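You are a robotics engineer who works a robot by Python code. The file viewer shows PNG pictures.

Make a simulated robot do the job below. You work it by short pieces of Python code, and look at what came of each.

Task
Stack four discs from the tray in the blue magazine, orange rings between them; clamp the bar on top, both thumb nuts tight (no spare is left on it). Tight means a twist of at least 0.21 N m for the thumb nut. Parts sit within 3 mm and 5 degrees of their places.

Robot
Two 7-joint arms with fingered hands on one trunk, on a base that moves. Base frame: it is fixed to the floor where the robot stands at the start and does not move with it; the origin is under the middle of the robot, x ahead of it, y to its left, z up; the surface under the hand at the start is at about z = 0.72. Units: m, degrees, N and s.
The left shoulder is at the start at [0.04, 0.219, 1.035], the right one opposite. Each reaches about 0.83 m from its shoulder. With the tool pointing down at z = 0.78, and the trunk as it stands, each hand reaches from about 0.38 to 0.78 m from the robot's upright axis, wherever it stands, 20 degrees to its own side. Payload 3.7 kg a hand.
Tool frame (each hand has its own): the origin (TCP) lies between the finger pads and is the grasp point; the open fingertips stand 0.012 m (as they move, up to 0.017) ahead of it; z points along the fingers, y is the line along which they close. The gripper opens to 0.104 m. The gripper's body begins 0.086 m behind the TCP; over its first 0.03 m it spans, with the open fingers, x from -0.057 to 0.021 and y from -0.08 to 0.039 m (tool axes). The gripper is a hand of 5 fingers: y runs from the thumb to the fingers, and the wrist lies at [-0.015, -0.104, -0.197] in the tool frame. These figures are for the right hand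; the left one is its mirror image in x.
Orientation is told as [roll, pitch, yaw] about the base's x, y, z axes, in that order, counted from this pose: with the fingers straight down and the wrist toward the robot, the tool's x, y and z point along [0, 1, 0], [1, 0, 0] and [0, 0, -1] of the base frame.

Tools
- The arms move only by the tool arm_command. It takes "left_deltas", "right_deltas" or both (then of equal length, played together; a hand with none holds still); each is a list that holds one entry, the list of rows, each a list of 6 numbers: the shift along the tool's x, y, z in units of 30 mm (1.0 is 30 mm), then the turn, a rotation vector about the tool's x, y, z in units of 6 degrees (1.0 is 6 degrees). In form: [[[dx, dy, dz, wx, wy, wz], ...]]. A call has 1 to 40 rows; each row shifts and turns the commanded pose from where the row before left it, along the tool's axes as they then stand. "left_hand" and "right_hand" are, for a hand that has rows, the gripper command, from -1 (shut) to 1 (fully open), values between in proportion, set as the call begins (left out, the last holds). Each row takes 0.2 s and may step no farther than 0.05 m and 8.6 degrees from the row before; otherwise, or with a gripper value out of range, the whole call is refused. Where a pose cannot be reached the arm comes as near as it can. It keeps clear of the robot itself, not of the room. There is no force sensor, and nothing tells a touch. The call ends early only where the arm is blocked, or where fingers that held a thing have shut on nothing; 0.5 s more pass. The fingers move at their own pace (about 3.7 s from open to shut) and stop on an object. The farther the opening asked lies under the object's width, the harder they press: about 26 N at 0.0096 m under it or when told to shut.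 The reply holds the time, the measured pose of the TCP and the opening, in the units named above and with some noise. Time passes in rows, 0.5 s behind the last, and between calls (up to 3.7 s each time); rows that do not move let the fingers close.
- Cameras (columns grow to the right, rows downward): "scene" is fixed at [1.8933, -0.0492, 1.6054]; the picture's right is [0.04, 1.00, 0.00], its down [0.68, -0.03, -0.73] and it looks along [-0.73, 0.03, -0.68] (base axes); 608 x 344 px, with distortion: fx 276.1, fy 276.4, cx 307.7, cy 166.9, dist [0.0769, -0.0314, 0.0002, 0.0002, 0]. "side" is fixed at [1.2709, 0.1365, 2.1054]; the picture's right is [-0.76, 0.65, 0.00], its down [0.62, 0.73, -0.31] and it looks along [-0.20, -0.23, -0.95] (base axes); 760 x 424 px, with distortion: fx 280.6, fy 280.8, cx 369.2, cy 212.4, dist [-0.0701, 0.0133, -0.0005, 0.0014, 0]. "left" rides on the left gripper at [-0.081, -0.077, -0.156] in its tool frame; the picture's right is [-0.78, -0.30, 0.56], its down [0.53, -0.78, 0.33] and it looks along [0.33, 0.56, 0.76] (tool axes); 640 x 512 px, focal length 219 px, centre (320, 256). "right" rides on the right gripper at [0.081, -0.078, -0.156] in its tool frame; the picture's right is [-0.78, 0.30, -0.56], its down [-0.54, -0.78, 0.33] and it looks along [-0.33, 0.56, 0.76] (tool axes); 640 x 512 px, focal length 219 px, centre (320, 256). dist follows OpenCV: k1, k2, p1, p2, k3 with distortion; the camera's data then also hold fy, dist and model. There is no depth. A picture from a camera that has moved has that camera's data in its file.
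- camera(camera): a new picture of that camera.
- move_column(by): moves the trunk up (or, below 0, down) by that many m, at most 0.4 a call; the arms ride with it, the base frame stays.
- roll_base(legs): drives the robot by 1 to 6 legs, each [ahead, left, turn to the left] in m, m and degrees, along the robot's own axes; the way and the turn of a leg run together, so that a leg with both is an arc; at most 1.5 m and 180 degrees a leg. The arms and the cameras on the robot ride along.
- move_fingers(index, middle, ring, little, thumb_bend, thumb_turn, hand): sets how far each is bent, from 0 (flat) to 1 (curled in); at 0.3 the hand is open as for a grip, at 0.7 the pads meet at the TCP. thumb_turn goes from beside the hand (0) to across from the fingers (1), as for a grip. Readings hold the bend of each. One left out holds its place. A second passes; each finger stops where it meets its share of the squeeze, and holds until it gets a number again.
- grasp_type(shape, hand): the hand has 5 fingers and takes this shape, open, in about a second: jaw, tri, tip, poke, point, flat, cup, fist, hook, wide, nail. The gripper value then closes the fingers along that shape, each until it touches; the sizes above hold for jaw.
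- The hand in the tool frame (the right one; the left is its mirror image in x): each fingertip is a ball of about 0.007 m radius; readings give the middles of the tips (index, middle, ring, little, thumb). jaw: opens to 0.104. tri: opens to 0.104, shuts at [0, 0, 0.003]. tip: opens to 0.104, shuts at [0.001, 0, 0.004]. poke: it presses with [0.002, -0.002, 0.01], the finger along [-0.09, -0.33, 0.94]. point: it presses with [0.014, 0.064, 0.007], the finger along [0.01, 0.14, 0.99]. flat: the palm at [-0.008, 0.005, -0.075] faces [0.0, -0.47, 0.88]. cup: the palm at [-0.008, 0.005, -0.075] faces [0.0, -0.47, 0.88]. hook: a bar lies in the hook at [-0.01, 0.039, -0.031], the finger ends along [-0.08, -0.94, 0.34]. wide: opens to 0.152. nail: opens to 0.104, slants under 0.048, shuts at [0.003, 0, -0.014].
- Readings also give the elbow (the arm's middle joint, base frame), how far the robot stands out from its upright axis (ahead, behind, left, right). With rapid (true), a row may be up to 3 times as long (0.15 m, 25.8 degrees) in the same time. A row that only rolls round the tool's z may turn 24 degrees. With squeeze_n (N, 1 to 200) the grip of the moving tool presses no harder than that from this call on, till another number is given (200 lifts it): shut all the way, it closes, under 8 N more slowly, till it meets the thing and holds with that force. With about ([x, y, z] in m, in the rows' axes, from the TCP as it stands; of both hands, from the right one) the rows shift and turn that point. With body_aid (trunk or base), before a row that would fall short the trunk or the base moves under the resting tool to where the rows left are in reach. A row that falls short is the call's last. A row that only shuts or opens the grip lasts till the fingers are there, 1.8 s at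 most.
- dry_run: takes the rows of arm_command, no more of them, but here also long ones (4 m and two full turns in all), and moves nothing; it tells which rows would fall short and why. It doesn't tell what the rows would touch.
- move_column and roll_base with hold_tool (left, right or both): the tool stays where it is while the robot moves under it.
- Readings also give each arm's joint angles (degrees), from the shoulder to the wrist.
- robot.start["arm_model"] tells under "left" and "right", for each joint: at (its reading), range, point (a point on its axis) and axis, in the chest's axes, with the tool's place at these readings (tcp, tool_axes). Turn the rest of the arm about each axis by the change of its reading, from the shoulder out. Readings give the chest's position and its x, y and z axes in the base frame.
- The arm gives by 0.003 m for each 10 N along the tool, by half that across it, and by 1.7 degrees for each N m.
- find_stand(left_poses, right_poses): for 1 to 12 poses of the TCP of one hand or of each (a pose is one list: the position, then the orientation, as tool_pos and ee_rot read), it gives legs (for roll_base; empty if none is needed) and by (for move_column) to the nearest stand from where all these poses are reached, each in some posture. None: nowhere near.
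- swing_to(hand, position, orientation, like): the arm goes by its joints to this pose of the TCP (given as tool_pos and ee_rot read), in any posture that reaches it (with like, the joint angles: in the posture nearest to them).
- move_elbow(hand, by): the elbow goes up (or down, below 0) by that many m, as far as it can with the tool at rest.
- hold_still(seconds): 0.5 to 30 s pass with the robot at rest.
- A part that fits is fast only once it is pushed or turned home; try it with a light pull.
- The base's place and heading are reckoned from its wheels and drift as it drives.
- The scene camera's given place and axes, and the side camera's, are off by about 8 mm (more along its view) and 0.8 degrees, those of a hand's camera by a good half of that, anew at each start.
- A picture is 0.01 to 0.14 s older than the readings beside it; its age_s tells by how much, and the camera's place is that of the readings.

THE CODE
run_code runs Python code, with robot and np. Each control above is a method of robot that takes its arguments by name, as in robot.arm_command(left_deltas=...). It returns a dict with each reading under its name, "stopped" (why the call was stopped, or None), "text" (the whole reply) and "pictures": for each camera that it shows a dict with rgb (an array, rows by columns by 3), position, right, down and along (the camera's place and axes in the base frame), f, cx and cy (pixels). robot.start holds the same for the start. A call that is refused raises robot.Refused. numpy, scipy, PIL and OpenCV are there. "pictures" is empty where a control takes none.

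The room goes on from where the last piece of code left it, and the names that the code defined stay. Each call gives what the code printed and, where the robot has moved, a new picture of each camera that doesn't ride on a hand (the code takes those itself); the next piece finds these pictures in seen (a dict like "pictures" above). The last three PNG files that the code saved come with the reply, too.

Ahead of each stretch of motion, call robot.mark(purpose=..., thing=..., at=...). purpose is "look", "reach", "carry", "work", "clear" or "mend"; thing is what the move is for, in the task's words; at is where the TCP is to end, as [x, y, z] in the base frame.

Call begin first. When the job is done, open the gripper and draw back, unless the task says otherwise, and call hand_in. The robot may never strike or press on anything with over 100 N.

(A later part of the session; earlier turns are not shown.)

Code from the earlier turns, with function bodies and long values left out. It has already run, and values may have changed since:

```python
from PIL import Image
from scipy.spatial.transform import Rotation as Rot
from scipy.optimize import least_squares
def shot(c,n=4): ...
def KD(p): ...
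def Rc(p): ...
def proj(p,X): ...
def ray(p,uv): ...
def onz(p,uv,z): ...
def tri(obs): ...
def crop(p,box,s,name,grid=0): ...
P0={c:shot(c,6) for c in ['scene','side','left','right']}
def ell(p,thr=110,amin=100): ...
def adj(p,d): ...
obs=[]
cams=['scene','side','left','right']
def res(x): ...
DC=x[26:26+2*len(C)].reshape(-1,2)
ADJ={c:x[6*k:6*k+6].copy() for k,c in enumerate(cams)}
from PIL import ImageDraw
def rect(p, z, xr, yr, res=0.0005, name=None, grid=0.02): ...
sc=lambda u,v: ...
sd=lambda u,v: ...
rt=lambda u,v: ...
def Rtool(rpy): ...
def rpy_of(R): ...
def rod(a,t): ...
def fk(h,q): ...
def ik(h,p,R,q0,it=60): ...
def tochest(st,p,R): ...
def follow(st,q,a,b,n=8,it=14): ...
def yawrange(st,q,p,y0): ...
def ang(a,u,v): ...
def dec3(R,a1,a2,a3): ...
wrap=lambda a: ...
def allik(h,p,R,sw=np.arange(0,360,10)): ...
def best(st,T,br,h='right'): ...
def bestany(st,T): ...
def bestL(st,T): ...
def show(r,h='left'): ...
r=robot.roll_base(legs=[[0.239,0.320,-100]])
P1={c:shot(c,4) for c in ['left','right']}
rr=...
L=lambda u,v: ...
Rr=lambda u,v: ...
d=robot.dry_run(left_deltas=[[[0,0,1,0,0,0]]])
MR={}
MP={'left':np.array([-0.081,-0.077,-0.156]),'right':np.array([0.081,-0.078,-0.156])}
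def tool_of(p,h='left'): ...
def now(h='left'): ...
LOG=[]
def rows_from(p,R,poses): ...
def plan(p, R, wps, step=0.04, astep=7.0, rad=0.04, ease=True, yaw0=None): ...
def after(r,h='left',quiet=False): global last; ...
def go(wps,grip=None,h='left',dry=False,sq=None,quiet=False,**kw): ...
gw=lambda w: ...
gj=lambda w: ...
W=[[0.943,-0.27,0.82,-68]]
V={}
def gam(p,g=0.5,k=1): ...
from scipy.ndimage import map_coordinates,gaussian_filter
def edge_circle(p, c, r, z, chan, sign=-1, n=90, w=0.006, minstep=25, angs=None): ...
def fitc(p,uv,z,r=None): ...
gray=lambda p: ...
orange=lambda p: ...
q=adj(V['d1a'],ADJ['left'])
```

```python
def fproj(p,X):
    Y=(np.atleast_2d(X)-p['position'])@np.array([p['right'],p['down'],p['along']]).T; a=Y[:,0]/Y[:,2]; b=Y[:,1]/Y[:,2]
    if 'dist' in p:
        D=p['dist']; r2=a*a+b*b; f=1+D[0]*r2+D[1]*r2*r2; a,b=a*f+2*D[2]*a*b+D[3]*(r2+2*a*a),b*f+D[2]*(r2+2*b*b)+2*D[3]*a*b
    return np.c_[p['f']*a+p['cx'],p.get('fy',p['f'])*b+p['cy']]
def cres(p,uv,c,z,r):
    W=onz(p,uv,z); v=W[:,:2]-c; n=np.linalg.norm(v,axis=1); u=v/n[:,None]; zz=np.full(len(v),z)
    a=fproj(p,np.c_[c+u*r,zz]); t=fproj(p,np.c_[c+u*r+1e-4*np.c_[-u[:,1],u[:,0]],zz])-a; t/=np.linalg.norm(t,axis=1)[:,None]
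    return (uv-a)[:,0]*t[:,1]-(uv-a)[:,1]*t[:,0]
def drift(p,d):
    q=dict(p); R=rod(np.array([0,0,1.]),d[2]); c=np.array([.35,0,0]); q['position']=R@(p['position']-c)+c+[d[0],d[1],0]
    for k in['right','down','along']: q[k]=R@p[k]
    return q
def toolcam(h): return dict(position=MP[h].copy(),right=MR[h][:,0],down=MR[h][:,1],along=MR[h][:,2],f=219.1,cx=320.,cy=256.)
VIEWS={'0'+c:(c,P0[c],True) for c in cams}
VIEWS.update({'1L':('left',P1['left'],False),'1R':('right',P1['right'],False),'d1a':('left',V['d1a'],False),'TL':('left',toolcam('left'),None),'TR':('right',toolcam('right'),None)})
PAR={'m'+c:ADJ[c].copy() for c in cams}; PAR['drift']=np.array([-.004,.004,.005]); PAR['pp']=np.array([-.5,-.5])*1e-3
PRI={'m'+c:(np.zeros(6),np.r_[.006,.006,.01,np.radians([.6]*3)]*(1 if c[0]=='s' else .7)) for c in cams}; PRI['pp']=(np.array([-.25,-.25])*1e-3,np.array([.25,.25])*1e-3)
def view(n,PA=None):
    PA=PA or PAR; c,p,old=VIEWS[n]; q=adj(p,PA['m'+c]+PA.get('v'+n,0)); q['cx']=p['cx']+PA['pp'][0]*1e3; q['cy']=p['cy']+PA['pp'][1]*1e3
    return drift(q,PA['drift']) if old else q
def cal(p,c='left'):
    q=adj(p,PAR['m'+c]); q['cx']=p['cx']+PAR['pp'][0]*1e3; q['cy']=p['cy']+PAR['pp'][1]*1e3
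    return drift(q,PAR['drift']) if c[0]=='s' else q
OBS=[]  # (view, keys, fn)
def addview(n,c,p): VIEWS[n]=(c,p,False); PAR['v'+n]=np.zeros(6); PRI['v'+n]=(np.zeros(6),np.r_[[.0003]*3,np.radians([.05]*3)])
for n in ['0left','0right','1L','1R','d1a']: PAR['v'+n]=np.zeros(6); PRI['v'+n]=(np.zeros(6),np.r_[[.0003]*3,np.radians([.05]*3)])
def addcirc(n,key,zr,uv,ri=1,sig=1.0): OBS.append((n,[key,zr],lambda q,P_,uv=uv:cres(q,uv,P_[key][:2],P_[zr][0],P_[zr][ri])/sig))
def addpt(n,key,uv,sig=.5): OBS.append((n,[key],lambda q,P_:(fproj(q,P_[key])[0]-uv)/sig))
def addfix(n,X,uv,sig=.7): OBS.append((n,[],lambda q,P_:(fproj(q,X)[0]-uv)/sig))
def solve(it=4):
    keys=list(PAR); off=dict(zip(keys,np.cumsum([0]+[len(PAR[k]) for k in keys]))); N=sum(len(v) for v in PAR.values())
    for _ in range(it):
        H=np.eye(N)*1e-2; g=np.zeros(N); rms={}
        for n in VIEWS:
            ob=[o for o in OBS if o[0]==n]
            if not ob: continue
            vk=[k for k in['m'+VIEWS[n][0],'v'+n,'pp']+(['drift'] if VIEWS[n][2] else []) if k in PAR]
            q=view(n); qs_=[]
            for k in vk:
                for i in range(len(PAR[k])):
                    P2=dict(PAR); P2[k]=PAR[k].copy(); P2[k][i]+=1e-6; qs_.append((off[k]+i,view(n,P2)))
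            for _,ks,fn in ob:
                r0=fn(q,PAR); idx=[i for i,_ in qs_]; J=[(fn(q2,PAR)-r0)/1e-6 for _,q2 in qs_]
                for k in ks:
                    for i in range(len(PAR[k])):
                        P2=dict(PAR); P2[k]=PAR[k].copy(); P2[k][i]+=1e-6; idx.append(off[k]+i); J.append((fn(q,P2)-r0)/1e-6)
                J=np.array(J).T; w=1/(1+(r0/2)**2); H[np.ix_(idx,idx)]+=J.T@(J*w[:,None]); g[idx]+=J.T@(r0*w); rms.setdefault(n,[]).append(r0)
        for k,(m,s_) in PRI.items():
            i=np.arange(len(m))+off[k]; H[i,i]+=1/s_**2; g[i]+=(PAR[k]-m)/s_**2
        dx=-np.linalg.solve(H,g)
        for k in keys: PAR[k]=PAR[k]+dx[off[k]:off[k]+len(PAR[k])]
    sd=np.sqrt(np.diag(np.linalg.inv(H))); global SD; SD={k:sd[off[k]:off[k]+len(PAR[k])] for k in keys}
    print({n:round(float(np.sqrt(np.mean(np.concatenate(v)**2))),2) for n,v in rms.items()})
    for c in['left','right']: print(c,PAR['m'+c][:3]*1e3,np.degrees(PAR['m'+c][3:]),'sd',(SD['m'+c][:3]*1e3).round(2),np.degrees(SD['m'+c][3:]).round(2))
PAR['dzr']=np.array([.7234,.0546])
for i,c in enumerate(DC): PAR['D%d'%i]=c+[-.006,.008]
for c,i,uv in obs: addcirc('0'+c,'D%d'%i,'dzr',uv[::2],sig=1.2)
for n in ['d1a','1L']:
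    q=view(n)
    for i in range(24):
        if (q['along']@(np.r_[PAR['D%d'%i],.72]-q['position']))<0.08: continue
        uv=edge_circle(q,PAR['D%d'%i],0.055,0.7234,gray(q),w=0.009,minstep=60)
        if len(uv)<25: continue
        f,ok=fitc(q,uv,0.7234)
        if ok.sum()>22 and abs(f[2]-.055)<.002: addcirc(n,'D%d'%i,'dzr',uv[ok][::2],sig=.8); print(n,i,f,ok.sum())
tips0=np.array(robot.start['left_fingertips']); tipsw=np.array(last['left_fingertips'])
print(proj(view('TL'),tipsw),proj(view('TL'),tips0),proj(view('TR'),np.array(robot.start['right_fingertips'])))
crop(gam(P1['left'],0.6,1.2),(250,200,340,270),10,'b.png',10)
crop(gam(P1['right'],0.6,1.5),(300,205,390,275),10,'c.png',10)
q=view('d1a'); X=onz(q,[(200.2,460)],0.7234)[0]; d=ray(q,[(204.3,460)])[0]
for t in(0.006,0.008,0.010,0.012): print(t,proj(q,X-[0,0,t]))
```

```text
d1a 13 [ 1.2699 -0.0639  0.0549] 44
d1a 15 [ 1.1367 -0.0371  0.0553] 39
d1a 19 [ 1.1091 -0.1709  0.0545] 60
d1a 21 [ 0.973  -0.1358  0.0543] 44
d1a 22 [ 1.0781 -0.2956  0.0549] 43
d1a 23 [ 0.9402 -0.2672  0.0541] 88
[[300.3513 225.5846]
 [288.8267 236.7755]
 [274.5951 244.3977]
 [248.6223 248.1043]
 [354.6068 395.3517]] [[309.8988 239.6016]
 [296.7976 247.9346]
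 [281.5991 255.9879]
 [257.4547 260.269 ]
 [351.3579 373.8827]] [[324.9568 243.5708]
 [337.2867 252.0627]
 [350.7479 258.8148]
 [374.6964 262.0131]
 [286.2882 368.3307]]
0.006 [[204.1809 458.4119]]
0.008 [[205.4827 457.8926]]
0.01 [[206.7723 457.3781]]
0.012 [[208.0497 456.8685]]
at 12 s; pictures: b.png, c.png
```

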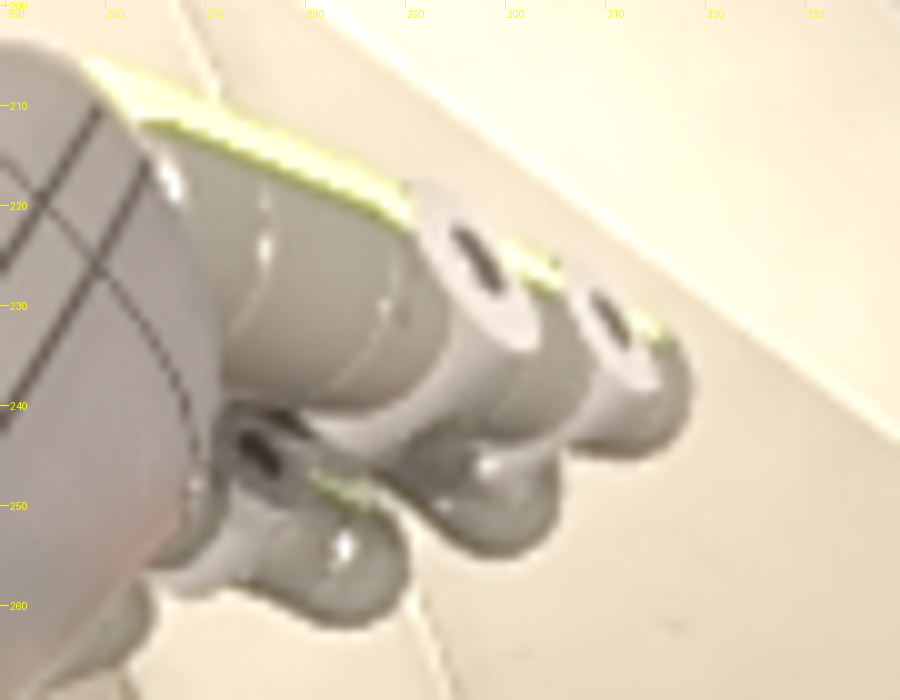

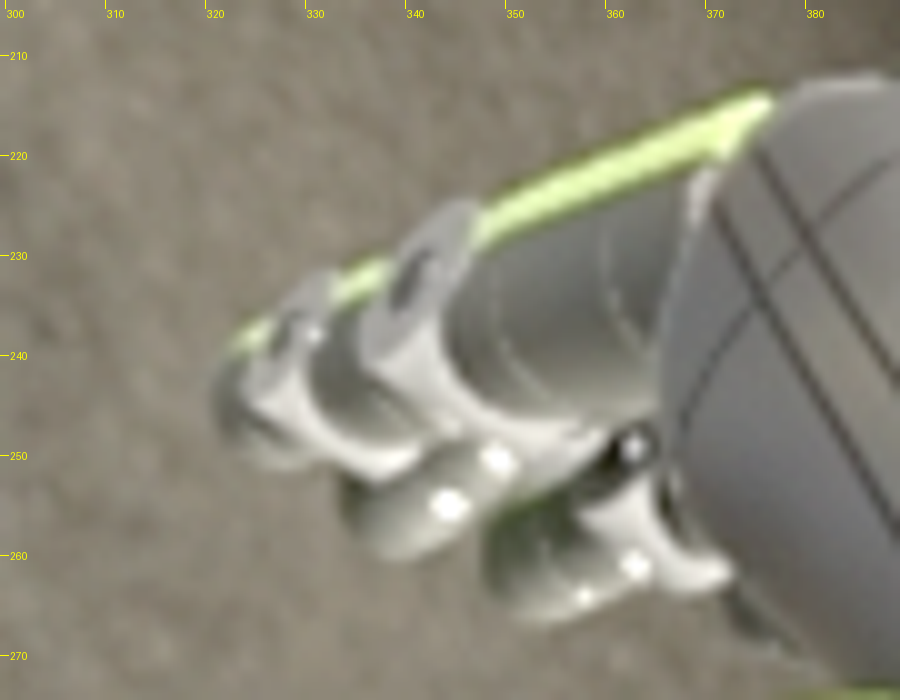

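```python
for X,uv in zip(tips0,[(312.0,238.6),(298.8,248.7),(283.8,255.7)]): addfix('TL',X,uv)
for X,uv in zip(tipsw,[(303.8,226.0),(291.8,236.0),(276.3,243.2)]): addfix('TL',X,uv)
for X,uv in zip(np.array(robot.start['right_fingertips']),[(326.9,245.0),(340.0,254.2),(354.4,260.1)]): addfix('TR',X,uv)
PAR['rzr']=np.array([.726,.055,.038]); PAR['pzr']=np.array([.735,.046]); PAR['M']=np.array([.2645,-.4625])
for k,c in enumerate([(0.471,-0.428),(0.606,-0.455),(0.537,-0.602)]): PAR['R%d'%k]=np.array(c)
def facing(q,uv,c,z):
    X=onz(q,uv,z)[:,:2]; n=X-c; n/=np.linalg.norm(n,axis=1)[:,None]; return ((q['position'][:2]-X)*n).sum(1)/(q['position'][2]-z)
def add_ring(n,k,w=0.007):
    q=view(n); z=PAR['rzr'][0]
    for ri,sg in((1,-1),(2,1)):
        uv=edge_circle(q,PAR['R%d'%k],PAR['rzr'][ri],z,q['rgb'][...,0].astype(float),sign=sg,w=w,minstep=60)
        if len(uv)<25: continue
        f,ok=fitc(q,uv,z); fa=facing(q,uv,f[:2],z)*(-sg); X=onz(q,uv,z)[:,:2]; ok=(abs(np.linalg.norm(X-f[:2],axis=1)-f[2])<.002)&(fa<0.02)
        print(n,k,ri,f,ok.sum())
        if ok.sum()>10: addcirc(n,'R%d'%k,'rzr',uv[ok][::2],ri)
for n in['1L','0right']:
    for k in range(3):
        if n=='0right' and k>0: continue
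        add_ring(n,k)
def add_pad(n,w=0.007):
    q=view(n); z=PAR['pzr'][0]; uv=edge_circle(q,PAR['M'],PAR['pzr'][1],z,q['rgb'][...,2].astype(float),sign=1,w=w,minstep=50); f,ok=fitc(q,uv,z); print(n,'pad',f,ok.sum()); addcirc(n,'M','pzr',uv[ok][::2])
for n in['1L','1R','0right']: add_pad(n)
sc=lambda u,v:('0scene',(160+u/8-.5,70+v/8-.5)); sd=lambda u,v:('0side',(345+u/8-.5,70+v/8-.5)); rt=lambda u,v:('0right',(200+u/5-.5,200+v/5-.5))
L=lambda u,v:('1L',(360+u/4-.5,150+v/4-.5)); Rr=lambda u,v:('1R',(u/6-.5,80+v/6-.5))
FE=dict(At=[L(1047,481),Rr(402,412),rt(426,666)],Ab=[L(942,539),Rr(487,607),rt(335,684)],Bt=[L(1108,187),Rr(906,473),rt(470,1035)],Bb=[L(996,295),Rr(914,633),rt(366,993)],Dt=[L(832,325),Rr(663,330)],Db=[L(783,390),Rr(694,488)],Ct=[Rr(709,636),rt(267,890)],Cb=[Rr(738,762),rt(200,874)],h1=[L(528,570),Rr(198,257),rt(564,517)],h2=[L(398,393),Rr(530,143)],kn=[L(460,463),Rr(348,132)],
 T1=[sc(452,146),sd(730,85),('0right',(294,485)),L(963,23)],T2=[sc(840,177),sd(978,408),('0right',(139.5,384))],T3=[sc(606,587),sd(314,725),rt(539,35),L(257,1077),('d1a',(616.5,147))],
 N1=[L(76,562),rt(842,369),sd(162,381),sc(196,495)],N2=[L(104,614),sd(188,421),sc(252,500)])
for k,o in FE.items():
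    PAR[k]=tri([(view(n),uv) for n,uv in o])[0]
    for n,uv in o: addpt(n,k,np.array(uv))
solve()
for k in ['dzr','rzr','pzr','M','R0','R1','R2','D23','D21','D22','drift','pp']+list(FE): print(k,PAR[k],(SD[k]*1e3).round(2))
```

```text
1L 0 1 [ 0.471  -0.4268  0.0543] 90
1L 0 2 [ 0.4712 -0.4267  0.0378] 33
1L 1 1 [ 0.6067 -0.4534  0.0543] 76
1L 1 2 [ 0.6065 -0.4534  0.0376] 35
1L 2 1 [ 0.5382 -0.6001  0.0546] 58
1L 2 2 [ 0.5381 -0.6     0.0373] 39
0right 0 1 [ 0.4742 -0.4296  0.0545] 49
0right 0 2 [ 0.474  -0.4297  0.0378] 45
1L pad [ 0.2633 -0.4614  0.0466] 54
1R pad [ 0.264  -0.4617  0.0462] 85
0right pad [ 0.2642 -0.4633  0.0461] 68
{'0scene': 0.18, '0side': 0.17, '0left': 0.33, '0right': 0.24, '1L': 0.21, '1R': 0.25, 'd1a': 0.32, 'TL': 0.96, 'TR': 0.75}
left [-3.7756  2.851  13.9211] [-0.4415  0.178   0.5219] sd [0.6  0.44 2.26] [0.09 0.1  0.08]
right [ 2.024  -0.1631  3.1512] [0.4702 0.2604 0.3339] sd [0.74 0.63 1.94] [0.12 0.12 0.09]
dzr [0.7219 0.0546] [2.16 0.21]
rzr [0.7275 0.0541 0.0377] [2.75 0.27 0.31]
pzr [0.7348 0.046 ] [2.85 0.24]
M [ 0.2661 -0.4643] [0.89 1.87]
R0 [ 0.4739 -0.4292] [0.88 1.71]
R1 [ 0.6091 -0.4558] [1.07 1.75]
R2 [ 0.5408 -0.6026] [1.03 2.09]
D23 [ 0.9437 -0.2679] [1.58 1.2 ]
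D21 [ 0.9765 -0.136 ] [1.69 1.12]
D22 [ 1.0819 -0.2972] [1.96 1.39]
drift [-0.0067 -0.0005  0.0106] [2.17 1.46 2.13]
pp [-0.0004 -0.0002] [0.23 0.23]
At [ 0.3156 -0.4319  0.8257] [0.92 1.76 2.62]
Ab [ 0.3156 -0.4319  0.7325] [0.98 1.82 3.02]
Bt [ 0.217  -0.4968  0.8256] [0.99 1.98 2.67]
Bb [ 0.217  -0.497   0.7326] [1.04 2.04 3.06]
Dt [ 0.2984 -0.5138  0.8106] [0.95 1.98 2.74]
Db [ 0.2987 -0.5133  0.7322] [1.05 2.06 3.11]
Ct [ 0.2334 -0.4146  0.8106] [1.28 2.26 4.  ]
Cb [ 0.2334 -0.4142  0.7329] [1.29 2.34 4.86]
h1 [ 0.4386 -0.5115  0.7281] [1.09 1.99 3.09]
h2 [ 0.4123 -0.6264  0.7282] [1.17 2.42 3.26]
kn [ 0.4253 -0.568   0.7555] [1.11 2.16 3.07]
T1 [ 0.1025 -0.6061  0.7222] [1.64 2.49 3.54]
T2 [ 0.1715 -0.2753  0.722 ] [1.3  1.77 4.65]
T3 [ 0.7197 -0.3871  0.7187] [1.1  1.66 2.43]
N1 [ 0.6291 -0.666   0.7339] [1.49 2.46 3.16]
N2 [ 0.6352 -0.6274  0.7329] [1.57 2.5  3.87]
at 12 s; pictures: none, as the robot has not moved
```

```python
def tcp_for(c,yaw,off): # TCP xy so that the point off (tool x,y) lies over c
    return np.array(c[:2])-(Rtool([0,0,yaw])@[off[0],off[1],0])[:2]
t=tcp_for(PAR['D23'],-68,(0.007,0))
robot.mark(purpose='reach',thing='disc',at=[t[0],t[1],0.725])
go([[t[0],t[1],0.742,-68]],grip=gw(0.123),step=0.025)
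V['d1b']=shot('left',6); addview('d1b','left',V['d1b'])
def add_discs(n,skip=()):
    q=view(n); z=PAR['dzr'][0]
    for i in range(24):
        if i in skip or (q['along']@(np.r_[PAR['D%d'%i],.72]-q['position']))<0.08: continue
        uv=edge_circle(q,PAR['D%d'%i],0.055,z,gray(q),w=0.007,minstep=60)
        if len(uv)<25: continue
        f,ok=fitc(q,uv,z)
        if ok.sum()>22 and abs(f[2]-.055)<.002: addcirc(n,'D%d'%i,'dzr',uv[ok][::2],sig=.8); print(n,i,f,ok.sum())
add_discs('d1b'); solve()
for k in ['dzr','rzr','pzr','M','D23']: print(k,PAR[k],(SD[k]*1e3).round(2))
crop(gam(V['d1b'],0.7,1.2),(150,150,530,512),3,'a.png',20)
```

```text
t 13.0 stop None pos [0.9383, -0.2687, 0.7458] rot [0.0, 0.3, -68.1] w 0.1234 q [101.7, 128.5, -126.4, 101.5, 65.1, -29.4, 17.2] el [0.8357, 0.0877, 1.0706]
  cam-derived [ 0.9359 -0.2688  0.7451] [  0.11   0.24 -68.14] bend [0.25, 0.25, 0.24, 0.18, 0.0, 0.98]
  tips [[-0.0056, 0.0681, -0.003], [0.011, 0.0683, -0.0022], [0.0265, 0.0689, -0.0061], [0.0433, 0.0661, -0.0248], [-0.0003, -0.0692, -0.0042]]
  !! left joints allow a turn about the tool's z of [0.0, -100.0]
d1b 19 [ 1.115  -0.1732  0.0552] 49
d1b 21 [ 0.9772 -0.1371  0.055 ] 49
d1b 23 [ 0.9437 -0.2698  0.055 ] 59
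{'0scene': 0.18, '0side': 0.17, '0left': 0.33, '0right': 0.23, '1L': 0.21, '1R': 0.25, 'd1a': 0.34, 'TL': 0.96, 'TR': 0.74, 'd1b': 0.42}
left [-3.8484  3.0808 13.8704] [-0.4039  0.1914  0.5341] sd [0.58 0.43 2.21] [0.08 0.1  0.08]
right [ 1.9861 -0.1629  2.933 ] [0.4593 0.2488 0.352 ] sd [0.74 0.63 1.84] [0.12 0.12 0.09]
dzr [0.7228 0.0546] [1.93 0.19]
rzr [0.7282 0.0541 0.0377] [2.6  0.26 0.3 ]
pzr [0.7354 0.046 ] [2.7  0.24]
M [ 0.2662 -0.4642] [0.85 1.79]
D23 [ 0.9432 -0.2687] [1.51 1.12]
at 13 s; pictures: scene, side, a.png
```

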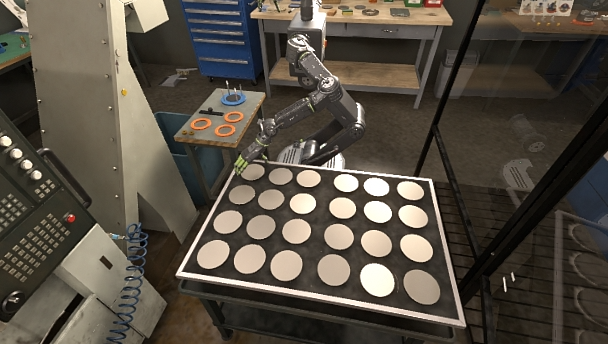

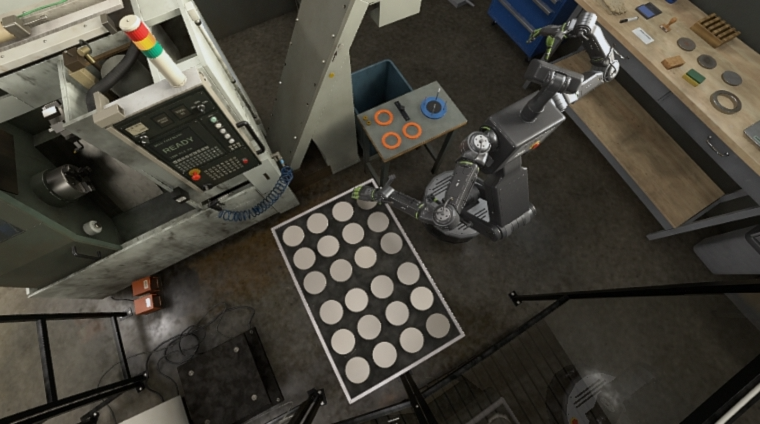

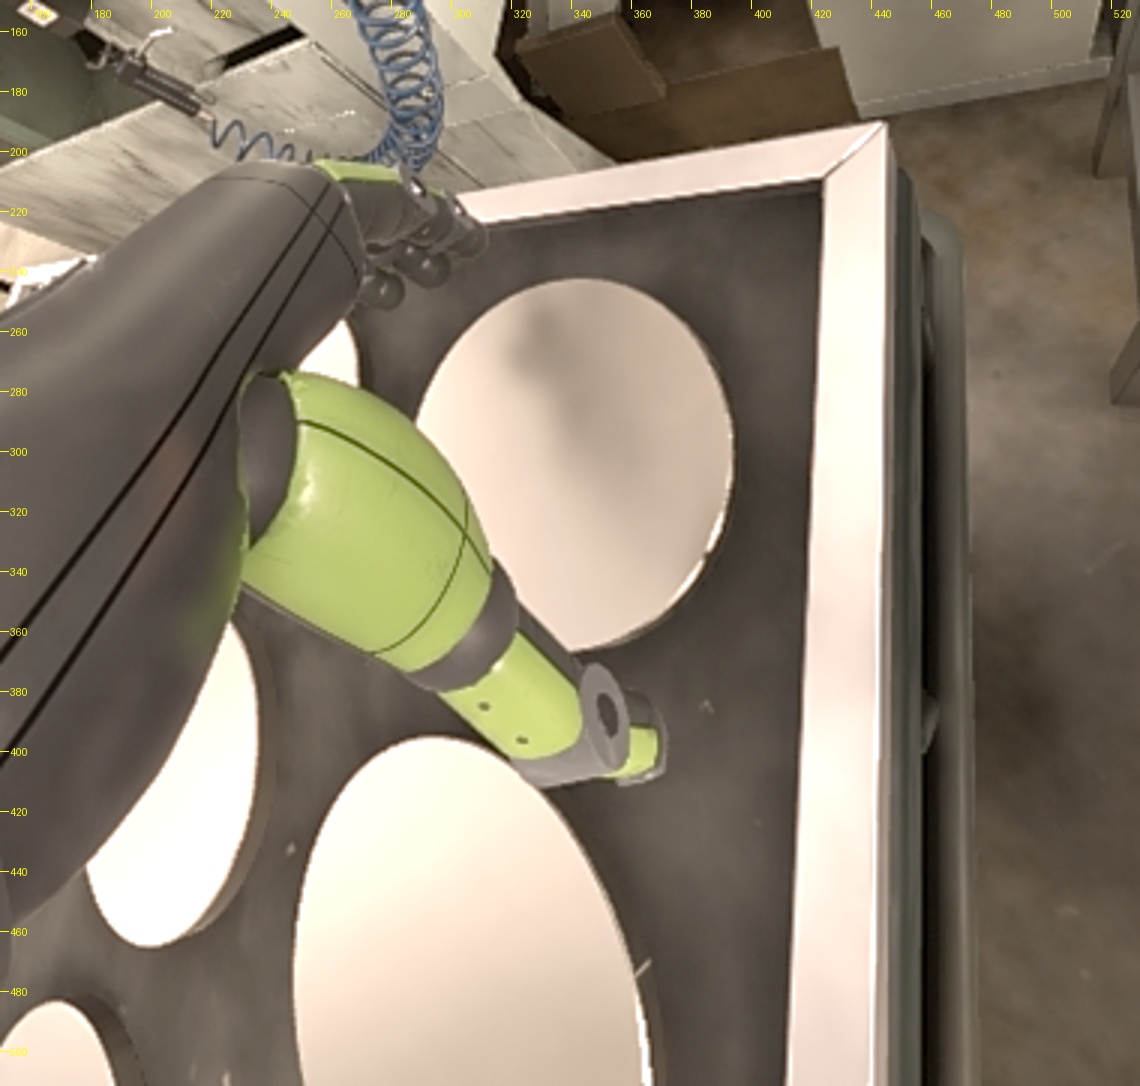

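```python
p,R=now(); print(p,rpy_of(R))
print(robot.dry_run(left_deltas=[[[0,0,0,0,0,0]]])['text']); print(p+np.array(last['left_fingertips'])@R.T)
V['d1b2']=shot('left',6); q=cal(V['d1b2'])
uv=edge_circle(q,PAR['D23'],0.055,.7228,gray(q),w=0.007,minstep=60); print(fitc(q,uv,.7228)[0])
def over(p,box,s,name,curves,g=0.7,k=1.2,grid=10):
    im=crop(gam(p,g,k),box,s,name,grid); d=ImageDraw.Draw(im)
    for X,col in curves:
        uv=(proj(p,X)-box[:2]+.5)*s
        for u,v in uv: d.ellipse([u-1,v-1,u+1,v+1],fill=col)
    im.save(name)
def circ(c,r,z,n=60): a=np.linspace(0,2*np.pi,n,endpoint=False); return np.c_[c[0]+r*np.cos(a),c[1]+r*np.sin(a),np.full(n,z)]
over(q,(120,340,280,512),6,'a.png',[(circ(PAR['D19'],.055,.7228),'red'),(circ(PAR['D19'],.055,.7168),'cyan'),(circ(PAR['D15'],.055,.7228),'red'),(circ(PAR['D15'],.055,.7168),'cyan')],g=.9,k=3)
for h,a,b,pc in LOG: print(a-tool_of(pc)[0], b-rpy_of(tool_of(pc)[1]))
print(last['text'])
```

```text
[ 0.9359 -0.2688  0.7451] [  0.1052   0.2433 -68.1446]
every row is in reach
left fingertips at the last pose, as now bent (base frame): [[0.959, -0.334, 0.747], [0.975, -0.327, 0.746], [0.99, -0.322, 0.75], [1.004, -0.313, 0.769], [0.913, -0.204, 0.749]]
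[[ 0.956  -0.3341  0.7478]
 [ 0.9715 -0.3281  0.7471]
 [ 0.9861 -0.3229  0.751 ]
 [ 1.0007 -0.3141  0.7697]
 [ 0.9098 -0.2047  0.7496]]
[ 0.9432 -0.2696  0.0547]
[ 0.0013 -0.0007  0.0005] [0.0107 0.048  0.086 ]
[ 0.0011 -0.001   0.0005] [-0.0614  0.1007 -0.0358]
[0.0024 0.0001 0.0007] [-0.1052  0.0567  0.0446]
time: 13.0
left_tool_pos: [0.9383, -0.2687, 0.7458]
left_ee_rot: [0.0, 0.3, -68.1]
left_gripper_width: 0.1234
left_shape: wide
left_bend: [0.25, 0.25, 0.24, 0.18, 0.0, 0.98]
left_fingertips: [[-0.0056, 0.0681, -0.003], [0.011, 0.0683, -0.0022], [0.0265, 0.0689, -0.0061], [0.0433, 0.0661, -0.0248], [-0.0003, -0.0692, -0.0042]]
left_joint angles: [101.7, 128.5, -126.4, 101.5, 65.1, -29.4, 17.2]
left_elbow: [0.8357, 0.0877, 1.0706]
right_tool_pos: [-0.048, -0.2138, 1.1446]
right_ee_rot: [0.0, -0.2, -98.9]
right_gripper_width: 0.1036
right_shape: jaw
right_bend: [0.3, 0.3, 0.3, 0.3, 0.3, 0.97]
right_fingertips: [[0.0053, 0.058, 0.003], [-0.0115, 0.0589, 0.0036], [-0.0274, 0.0592, 0.0001], [-0.0428, 0.0572, -0.0197], [0.0002, -0.0586, 0.0018]]
right_joint angles: [18.7, 93.1, 35.5, 127.5, -77.0, 101.7, -139.8]
right_elbow: [-0.1903, 0.061, 1.1518]
left joints allow a turn about the tool's z of: [0.0, -100.0]
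trunk travel left (down, up): [-0.356, 0.115]
robot x, y, heading: [0.3448, 0.0224, -99.1]
stands out: [0.371, 0.372, 0.715, 0.603]
chest position: [0.3435, 0.0254, 1.1192]
chest axes: [[-0.156, -0.9878, 0.0014], [0.9878, -0.156, -0.0004], [0.0006, 0.0013, 1.0]]
at 13 s; pictures: scene, side, a.png
```

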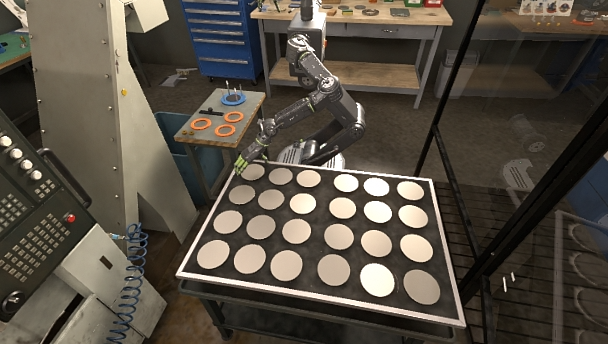

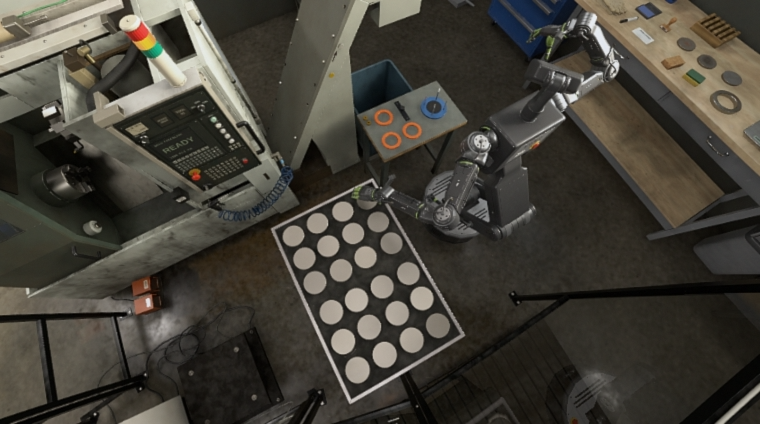

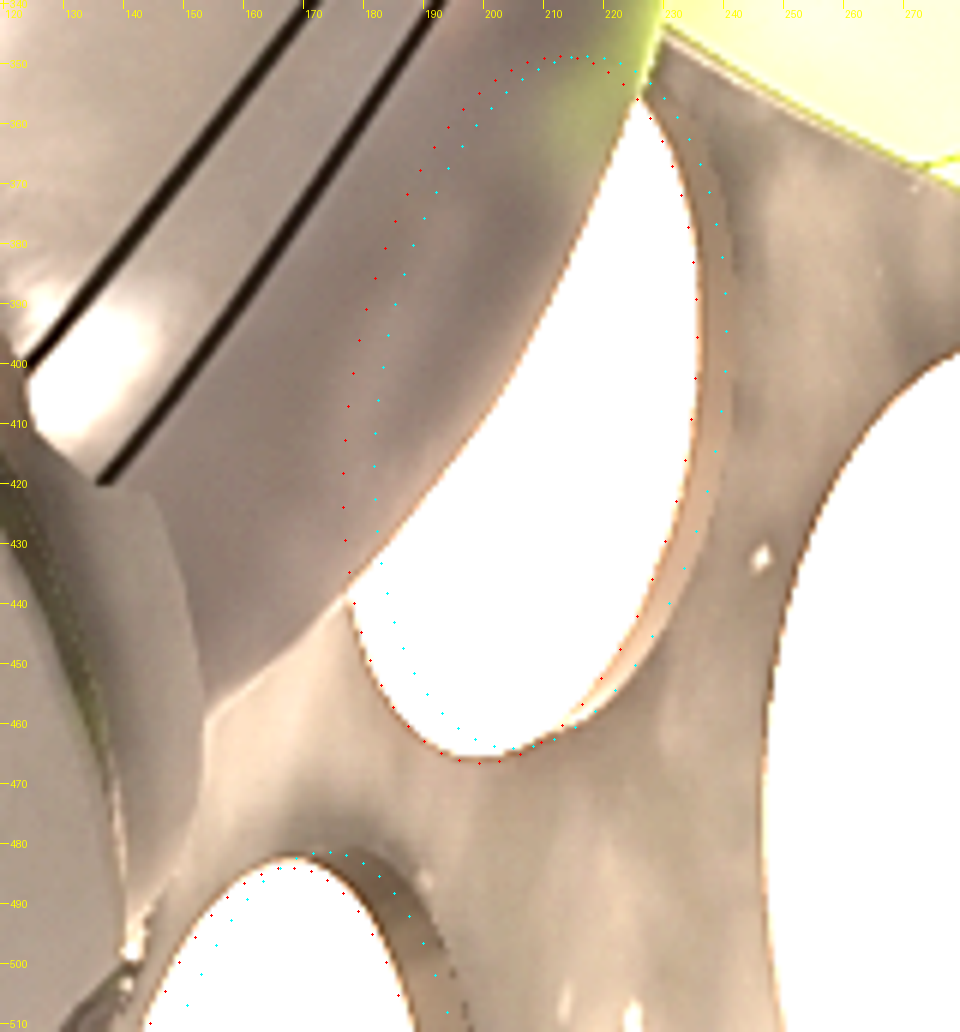

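```python
def rel(d,n=3,grip=None,h='left',wait=0,rot=(0,0,0),sq=None,quiet=False,about=None):
    # d: world shift, rot: rotation vector in tool axes (deg)
    p,R=now(h); ts=np.arange(1,n+1)/n
    rows=rows_from(p,R,[(p+np.array(d)*t,R@Rot.from_rotvec(np.radians(rot)*t).as_matrix()) for t in ts])+[[0.]*6]*wait
    a={h+'_deltas':[rows]}
    if grip is not None: a[h+'_hand']=float(grip)
    if sq is not None: a['squeeze_n']=sq
    return after(robot.arm_command(**a),h,quiet)
def intool(p,h='left'):
    q=view('TL' if h=='left' else 'TR'); q['rgb']=p['rgb']; return q
def fit3(q,uv,c,z,r,tilt=False):
    def f(x):
        if not tilt: return cres(q,uv,x[:2],x[2],r)
        R=Rot.from_rotvec([x[3],x[4],0]).as_matrix(); q2=dict(q); q2['position']=R.T@(q['position']-x[:3])
        for k in['right','down','along']: q2[k]=R.T@q[k]
        return cres(q2,uv,np.zeros(2),0,r)
    s_=least_squares(f,np.r_[c,z,[0,0] if tilt else []],loss='cauchy',f_scale=0.4,x_scale=0.01); return s_.x,(abs(s_.fun)<0.7).sum()
def disc_in_tool(p,z0,c0=(0.007,0),r=0.0547,chan=gray,w=0.007):
    q=intool(p); uv=edge_circle(q,c0,r,z0,chan(q),w=w,minstep=45,angs=np.arange(40,275,2.5)); a=fit3(q,uv,np.array(c0),z0,r); b=fit3(q,uv,np.array(c0),z0,r,True)
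    print('in tool',a,len(uv),'tilt fit',b[0][:3],np.degrees(b[0][3:]).round(1)); return a[0]
x=disc_in_tool(V['d1b2'],0.022)
p,R=now(); d=R@[x[0]-0.007,x[1]+0.0005,0]; d[2]=0.7225-p[2]; print(d)
rel(d,n=4,grip=gw(0.118),wait=1)
V['d1c']=shot('left',4); x=disc_in_tool(V['d1c'],0.0)
crop(gam(V['d1c'],0.7,1.2),(230,190,430,430),5,'a.png',20)
```

```text
in tool (array([0.0064, 0.0032, 0.0217]), np.int64(86)) 94 tilt fit [0.007  0.0045 0.0253] [-2.5 -0.1]
[ 0.0008 -0.0037 -0.0226]
t 14.8 stop None pos [0.9384, -0.2711, 0.7222] rot [0.0, 0.1, -68.2] w 0.1169 q [104.9, 126.8, -132.1, 98.3, 62.6, -26.2, 18.8] el [0.8386, 0.0773, 1.0615]
  cam-derived [ 0.9379 -0.2706  0.7215] [ -0.02   0.05 -68.09] bend [0.27, 0.26, 0.26, 0.23, 0.12, 0.97]
  tips [[-0.006, 0.0655, -0.0014], [0.0105, 0.0659, 0.0003], [0.0267, 0.0662, -0.0041], [0.0427, 0.0644, -0.024], [0.0004, -0.0659, -0.0015]]
  !! left joints allow a turn about the tool's z of [0.0, -100.0]
in tool (array([ 0.0077, -0.0003, -0.0023]), np.int64(63)) 80 tilt fit [ 0.0076 -0.0006 -0.0026] [-0.3 -0.9]
at 15 s; pictures: scene, side, a.png
```

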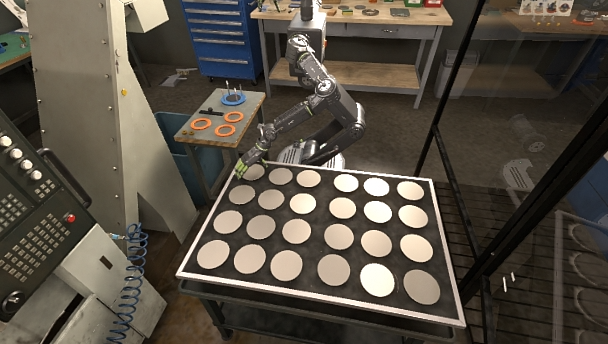

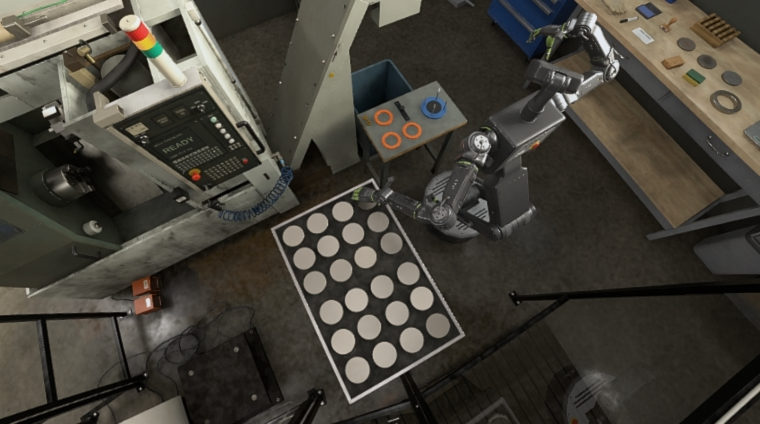

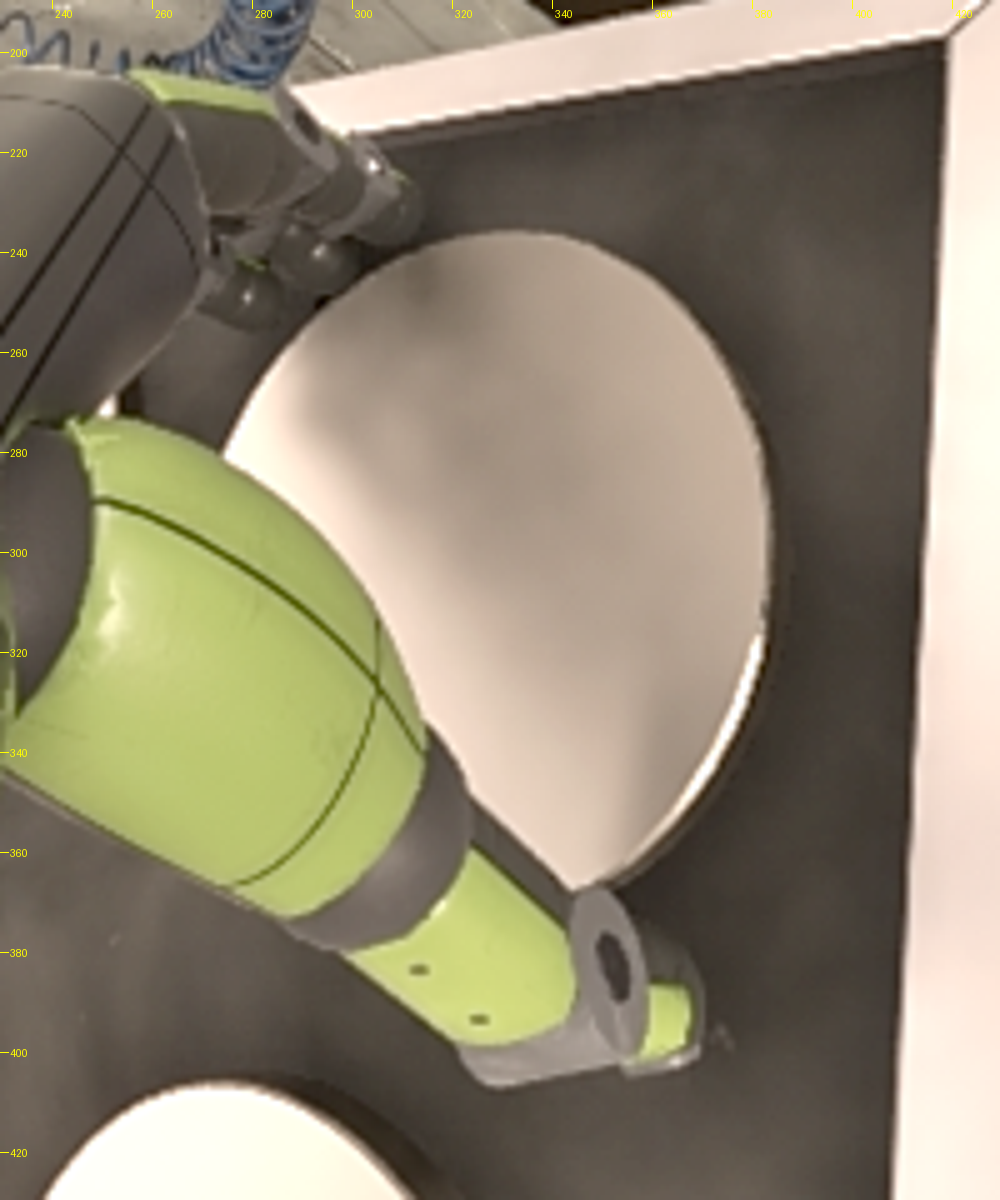

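```python
rel([0,0,0.0008],n=2,grip=gw(0.099),wait=2)
V['d1d']=shot('left',4); x=disc_in_tool(V['d1d'],0.0)
p,R=now()
robot.mark(purpose='carry',thing='disc',at=[p[0],p[1],0.76])
go([[p[0],p[1],0.76,-68]],step=0.012)
V['d1e']=shot('left',4); x=disc_in_tool(V['d1e'],0.0)
a=crop(gam(V['d1d'],0.7,1.2),(230,190,430,430),4,'a.png',20); b=crop(gam(V['d1e'],0.7,1.2),(230,190,430,430),4,'a.png',20)
Image.fromarray(np.hstack([np.array(a),np.array(b)])).save('a.png')
```

```text
t 16.9 stop None pos [0.9385, -0.2707, 0.7239] rot [0.1, -0.1, -68.2] w 0.1007 q [104.7, 126.9, -131.7, 98.5, 62.5, -26.3, 18.8] el [0.8401, 0.0771, 1.0609]
  cam-derived [ 0.9371 -0.2698  0.7238] [  0.15  -0.13 -68.22] bend [0.31, 0.3, 0.33, 0.34, 0.3, 0.97]
  tips [[-0.0062, 0.0596, 0.003], [0.0111, 0.0599, 0.0029], [0.0286, 0.0557, 0.0005], [0.0421, 0.0533, -0.0182], [-0.0003, -0.0592, 0.0021]]
  !! left joints allow a turn about the tool's z of [0.0, -100.0]
in tool (array([ 0.0073, -0.0005,  0.0007]), np.int64(66)) 68 tilt fit [0.0076 0.0001 0.0023] [-1.5 -0.8]
t 18.5 stop None pos [0.9403, -0.2735, 0.7566] rot [0.0, 0.2, -67.7] w 0.0964 q [101.0, 128.3, -124.0, 102.1, 65.8, -31.2, 17.5] el [0.8363, 0.0833, 1.0745]
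  cam-derived [ 0.9389 -0.2718  0.757 ] [  0.09   0.15 -67.66] bend [0.33, 0.32, 0.32, 0.33, 0.34, 0.97]
  tips [[-0.0056, 0.0547, 0.004], [0.0109, 0.0554, 0.0036], [0.0276, 0.0567, -0.0006], [0.0421, 0.0533, -0.0182], [0.0003, -0.0571, 0.0019]]
  !! left joints allow a turn about the tool's z of [0.0, -100.0]
in tool (array([ 0.0068, -0.0005,  0.0356]), np.int64(16)) 17 tilt fit [-0.008  -0.0266 -0.071 ] [33.7 20.4]
at 19 s; pictures: scene, side, a.png
```

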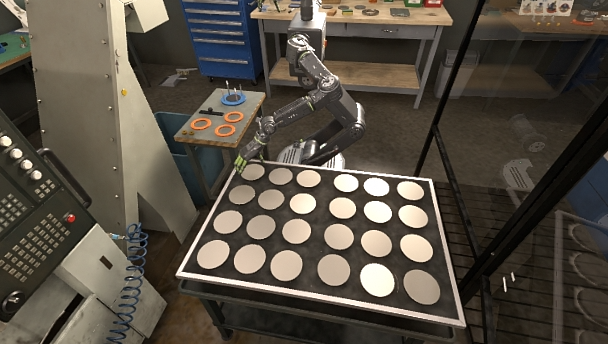

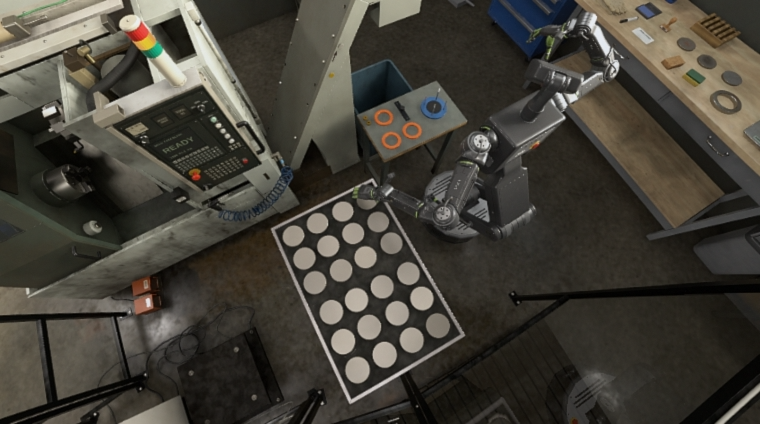

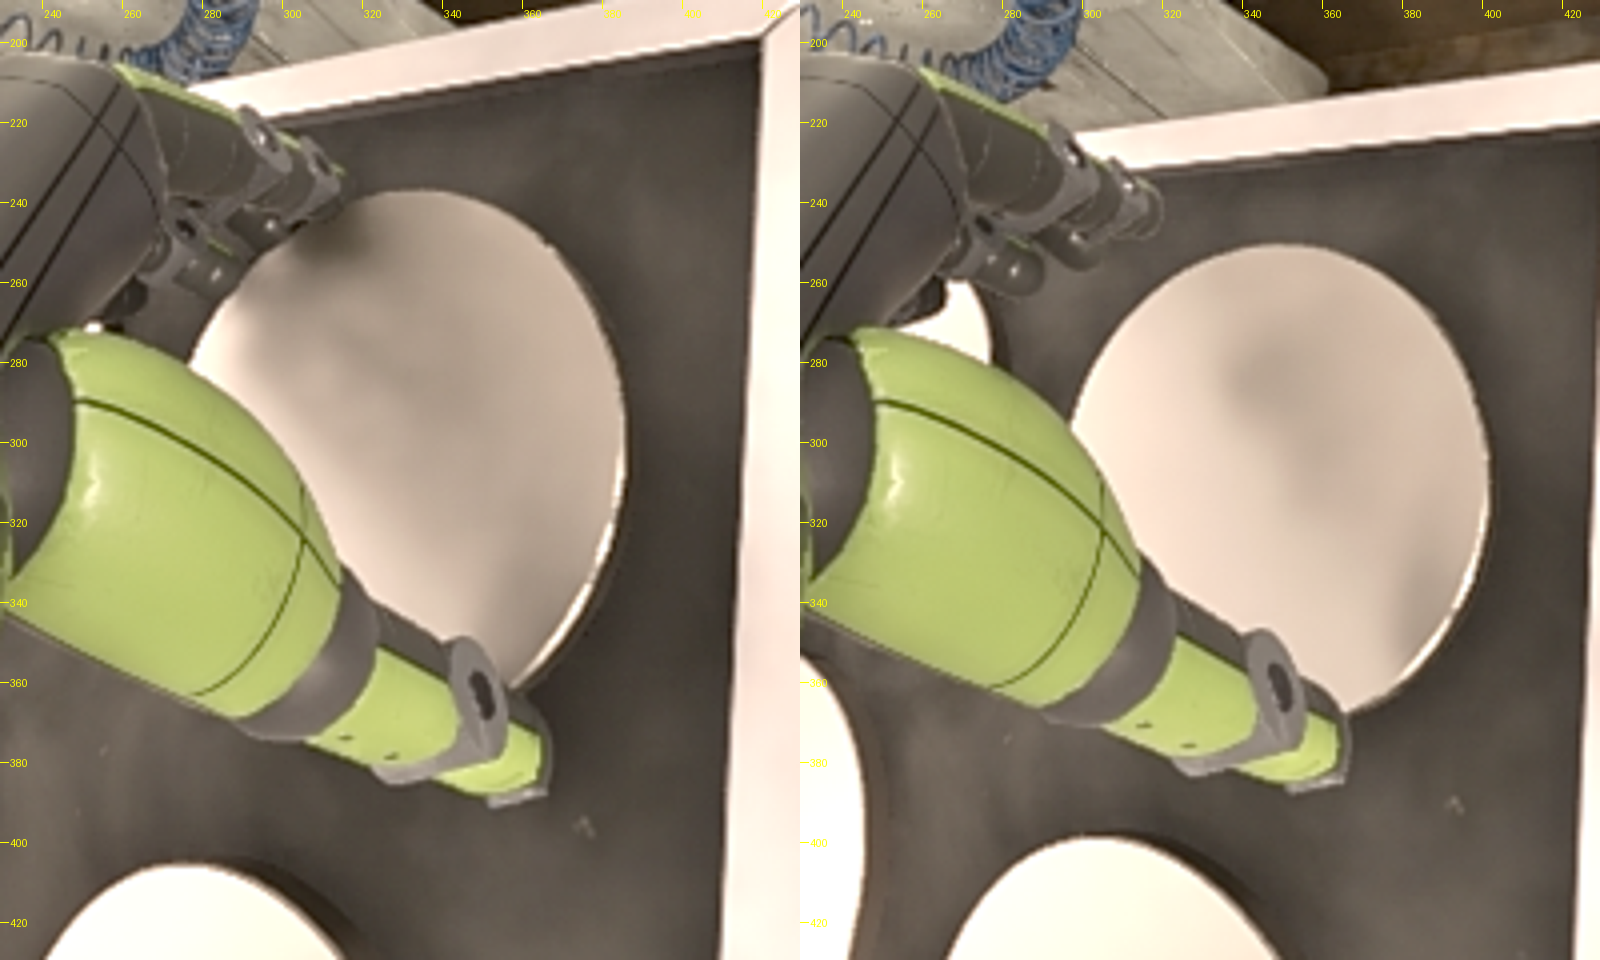

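```python
def sph(q,c,r,n=40):
    d=np.array(c)-q['position']; L_=np.linalg.norm(d); d/=L_; a=np.cross(d,[0,0,1.]); a/=np.linalg.norm(a); b=np.cross(d,a); t=np.linspace(0,2*np.pi,n,endpoint=False)
    return c+r*L_/np.sqrt(L_**2-r*r)*(np.outer(np.cos(t),a)+np.outer(np.sin(t),b))
ims=[];ims2=[]
for pic,tips in[(P1['left'],tips0),(V['d1a'],tipsw),(V['d1e'],np.array(last['left_fingertips']))]:
    q=intool(pic); c=proj(q,tips[4])[0].astype(int)
    over(q,(c[0]-25,c[1]-25,c[0]+25,c[1]+25),10,'a.png',[(sph(q,tips[4],0.0078),'red')],g=.6,k=1.5); ims.append(np.array(Image.open('a.png')))
    c=proj(q,tips[1])[0].astype(int)
    over(q,(c[0]-25,c[1]-25,c[0]+25,c[1]+25),10,'a.png',[(sph(q,t,0.007),'red') for t in tips[:3]],g=.6,k=1.5); ims2.append(np.array(Image.open('a.png')))
Image.fromarray(np.vstack([np.hstack(ims),np.hstack(ims2)])).save('a.png')
x=disc_in_tool(V['d1e'],0.035)
q=intool(V['d1d']); tp=np.array([[-0.0062, 0.0596, 0.003], [0.0111, 0.0599, 0.0029], [0.0286, 0.0557, 0.0005]])
over(q,(265,215,335,275),14,'b.png',[(sph(q,t,0.007),'red') for t in tp],g=.6,k=1.8)
```

```text
in tool (array([ 0.0062, -0.0022,  0.0334]), np.int64(86)) 93 tilt fit [ 0.0067 -0.0011  0.0368] [-2.5 -0.5]
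at 19 s; pictures: a.png, b.png
```

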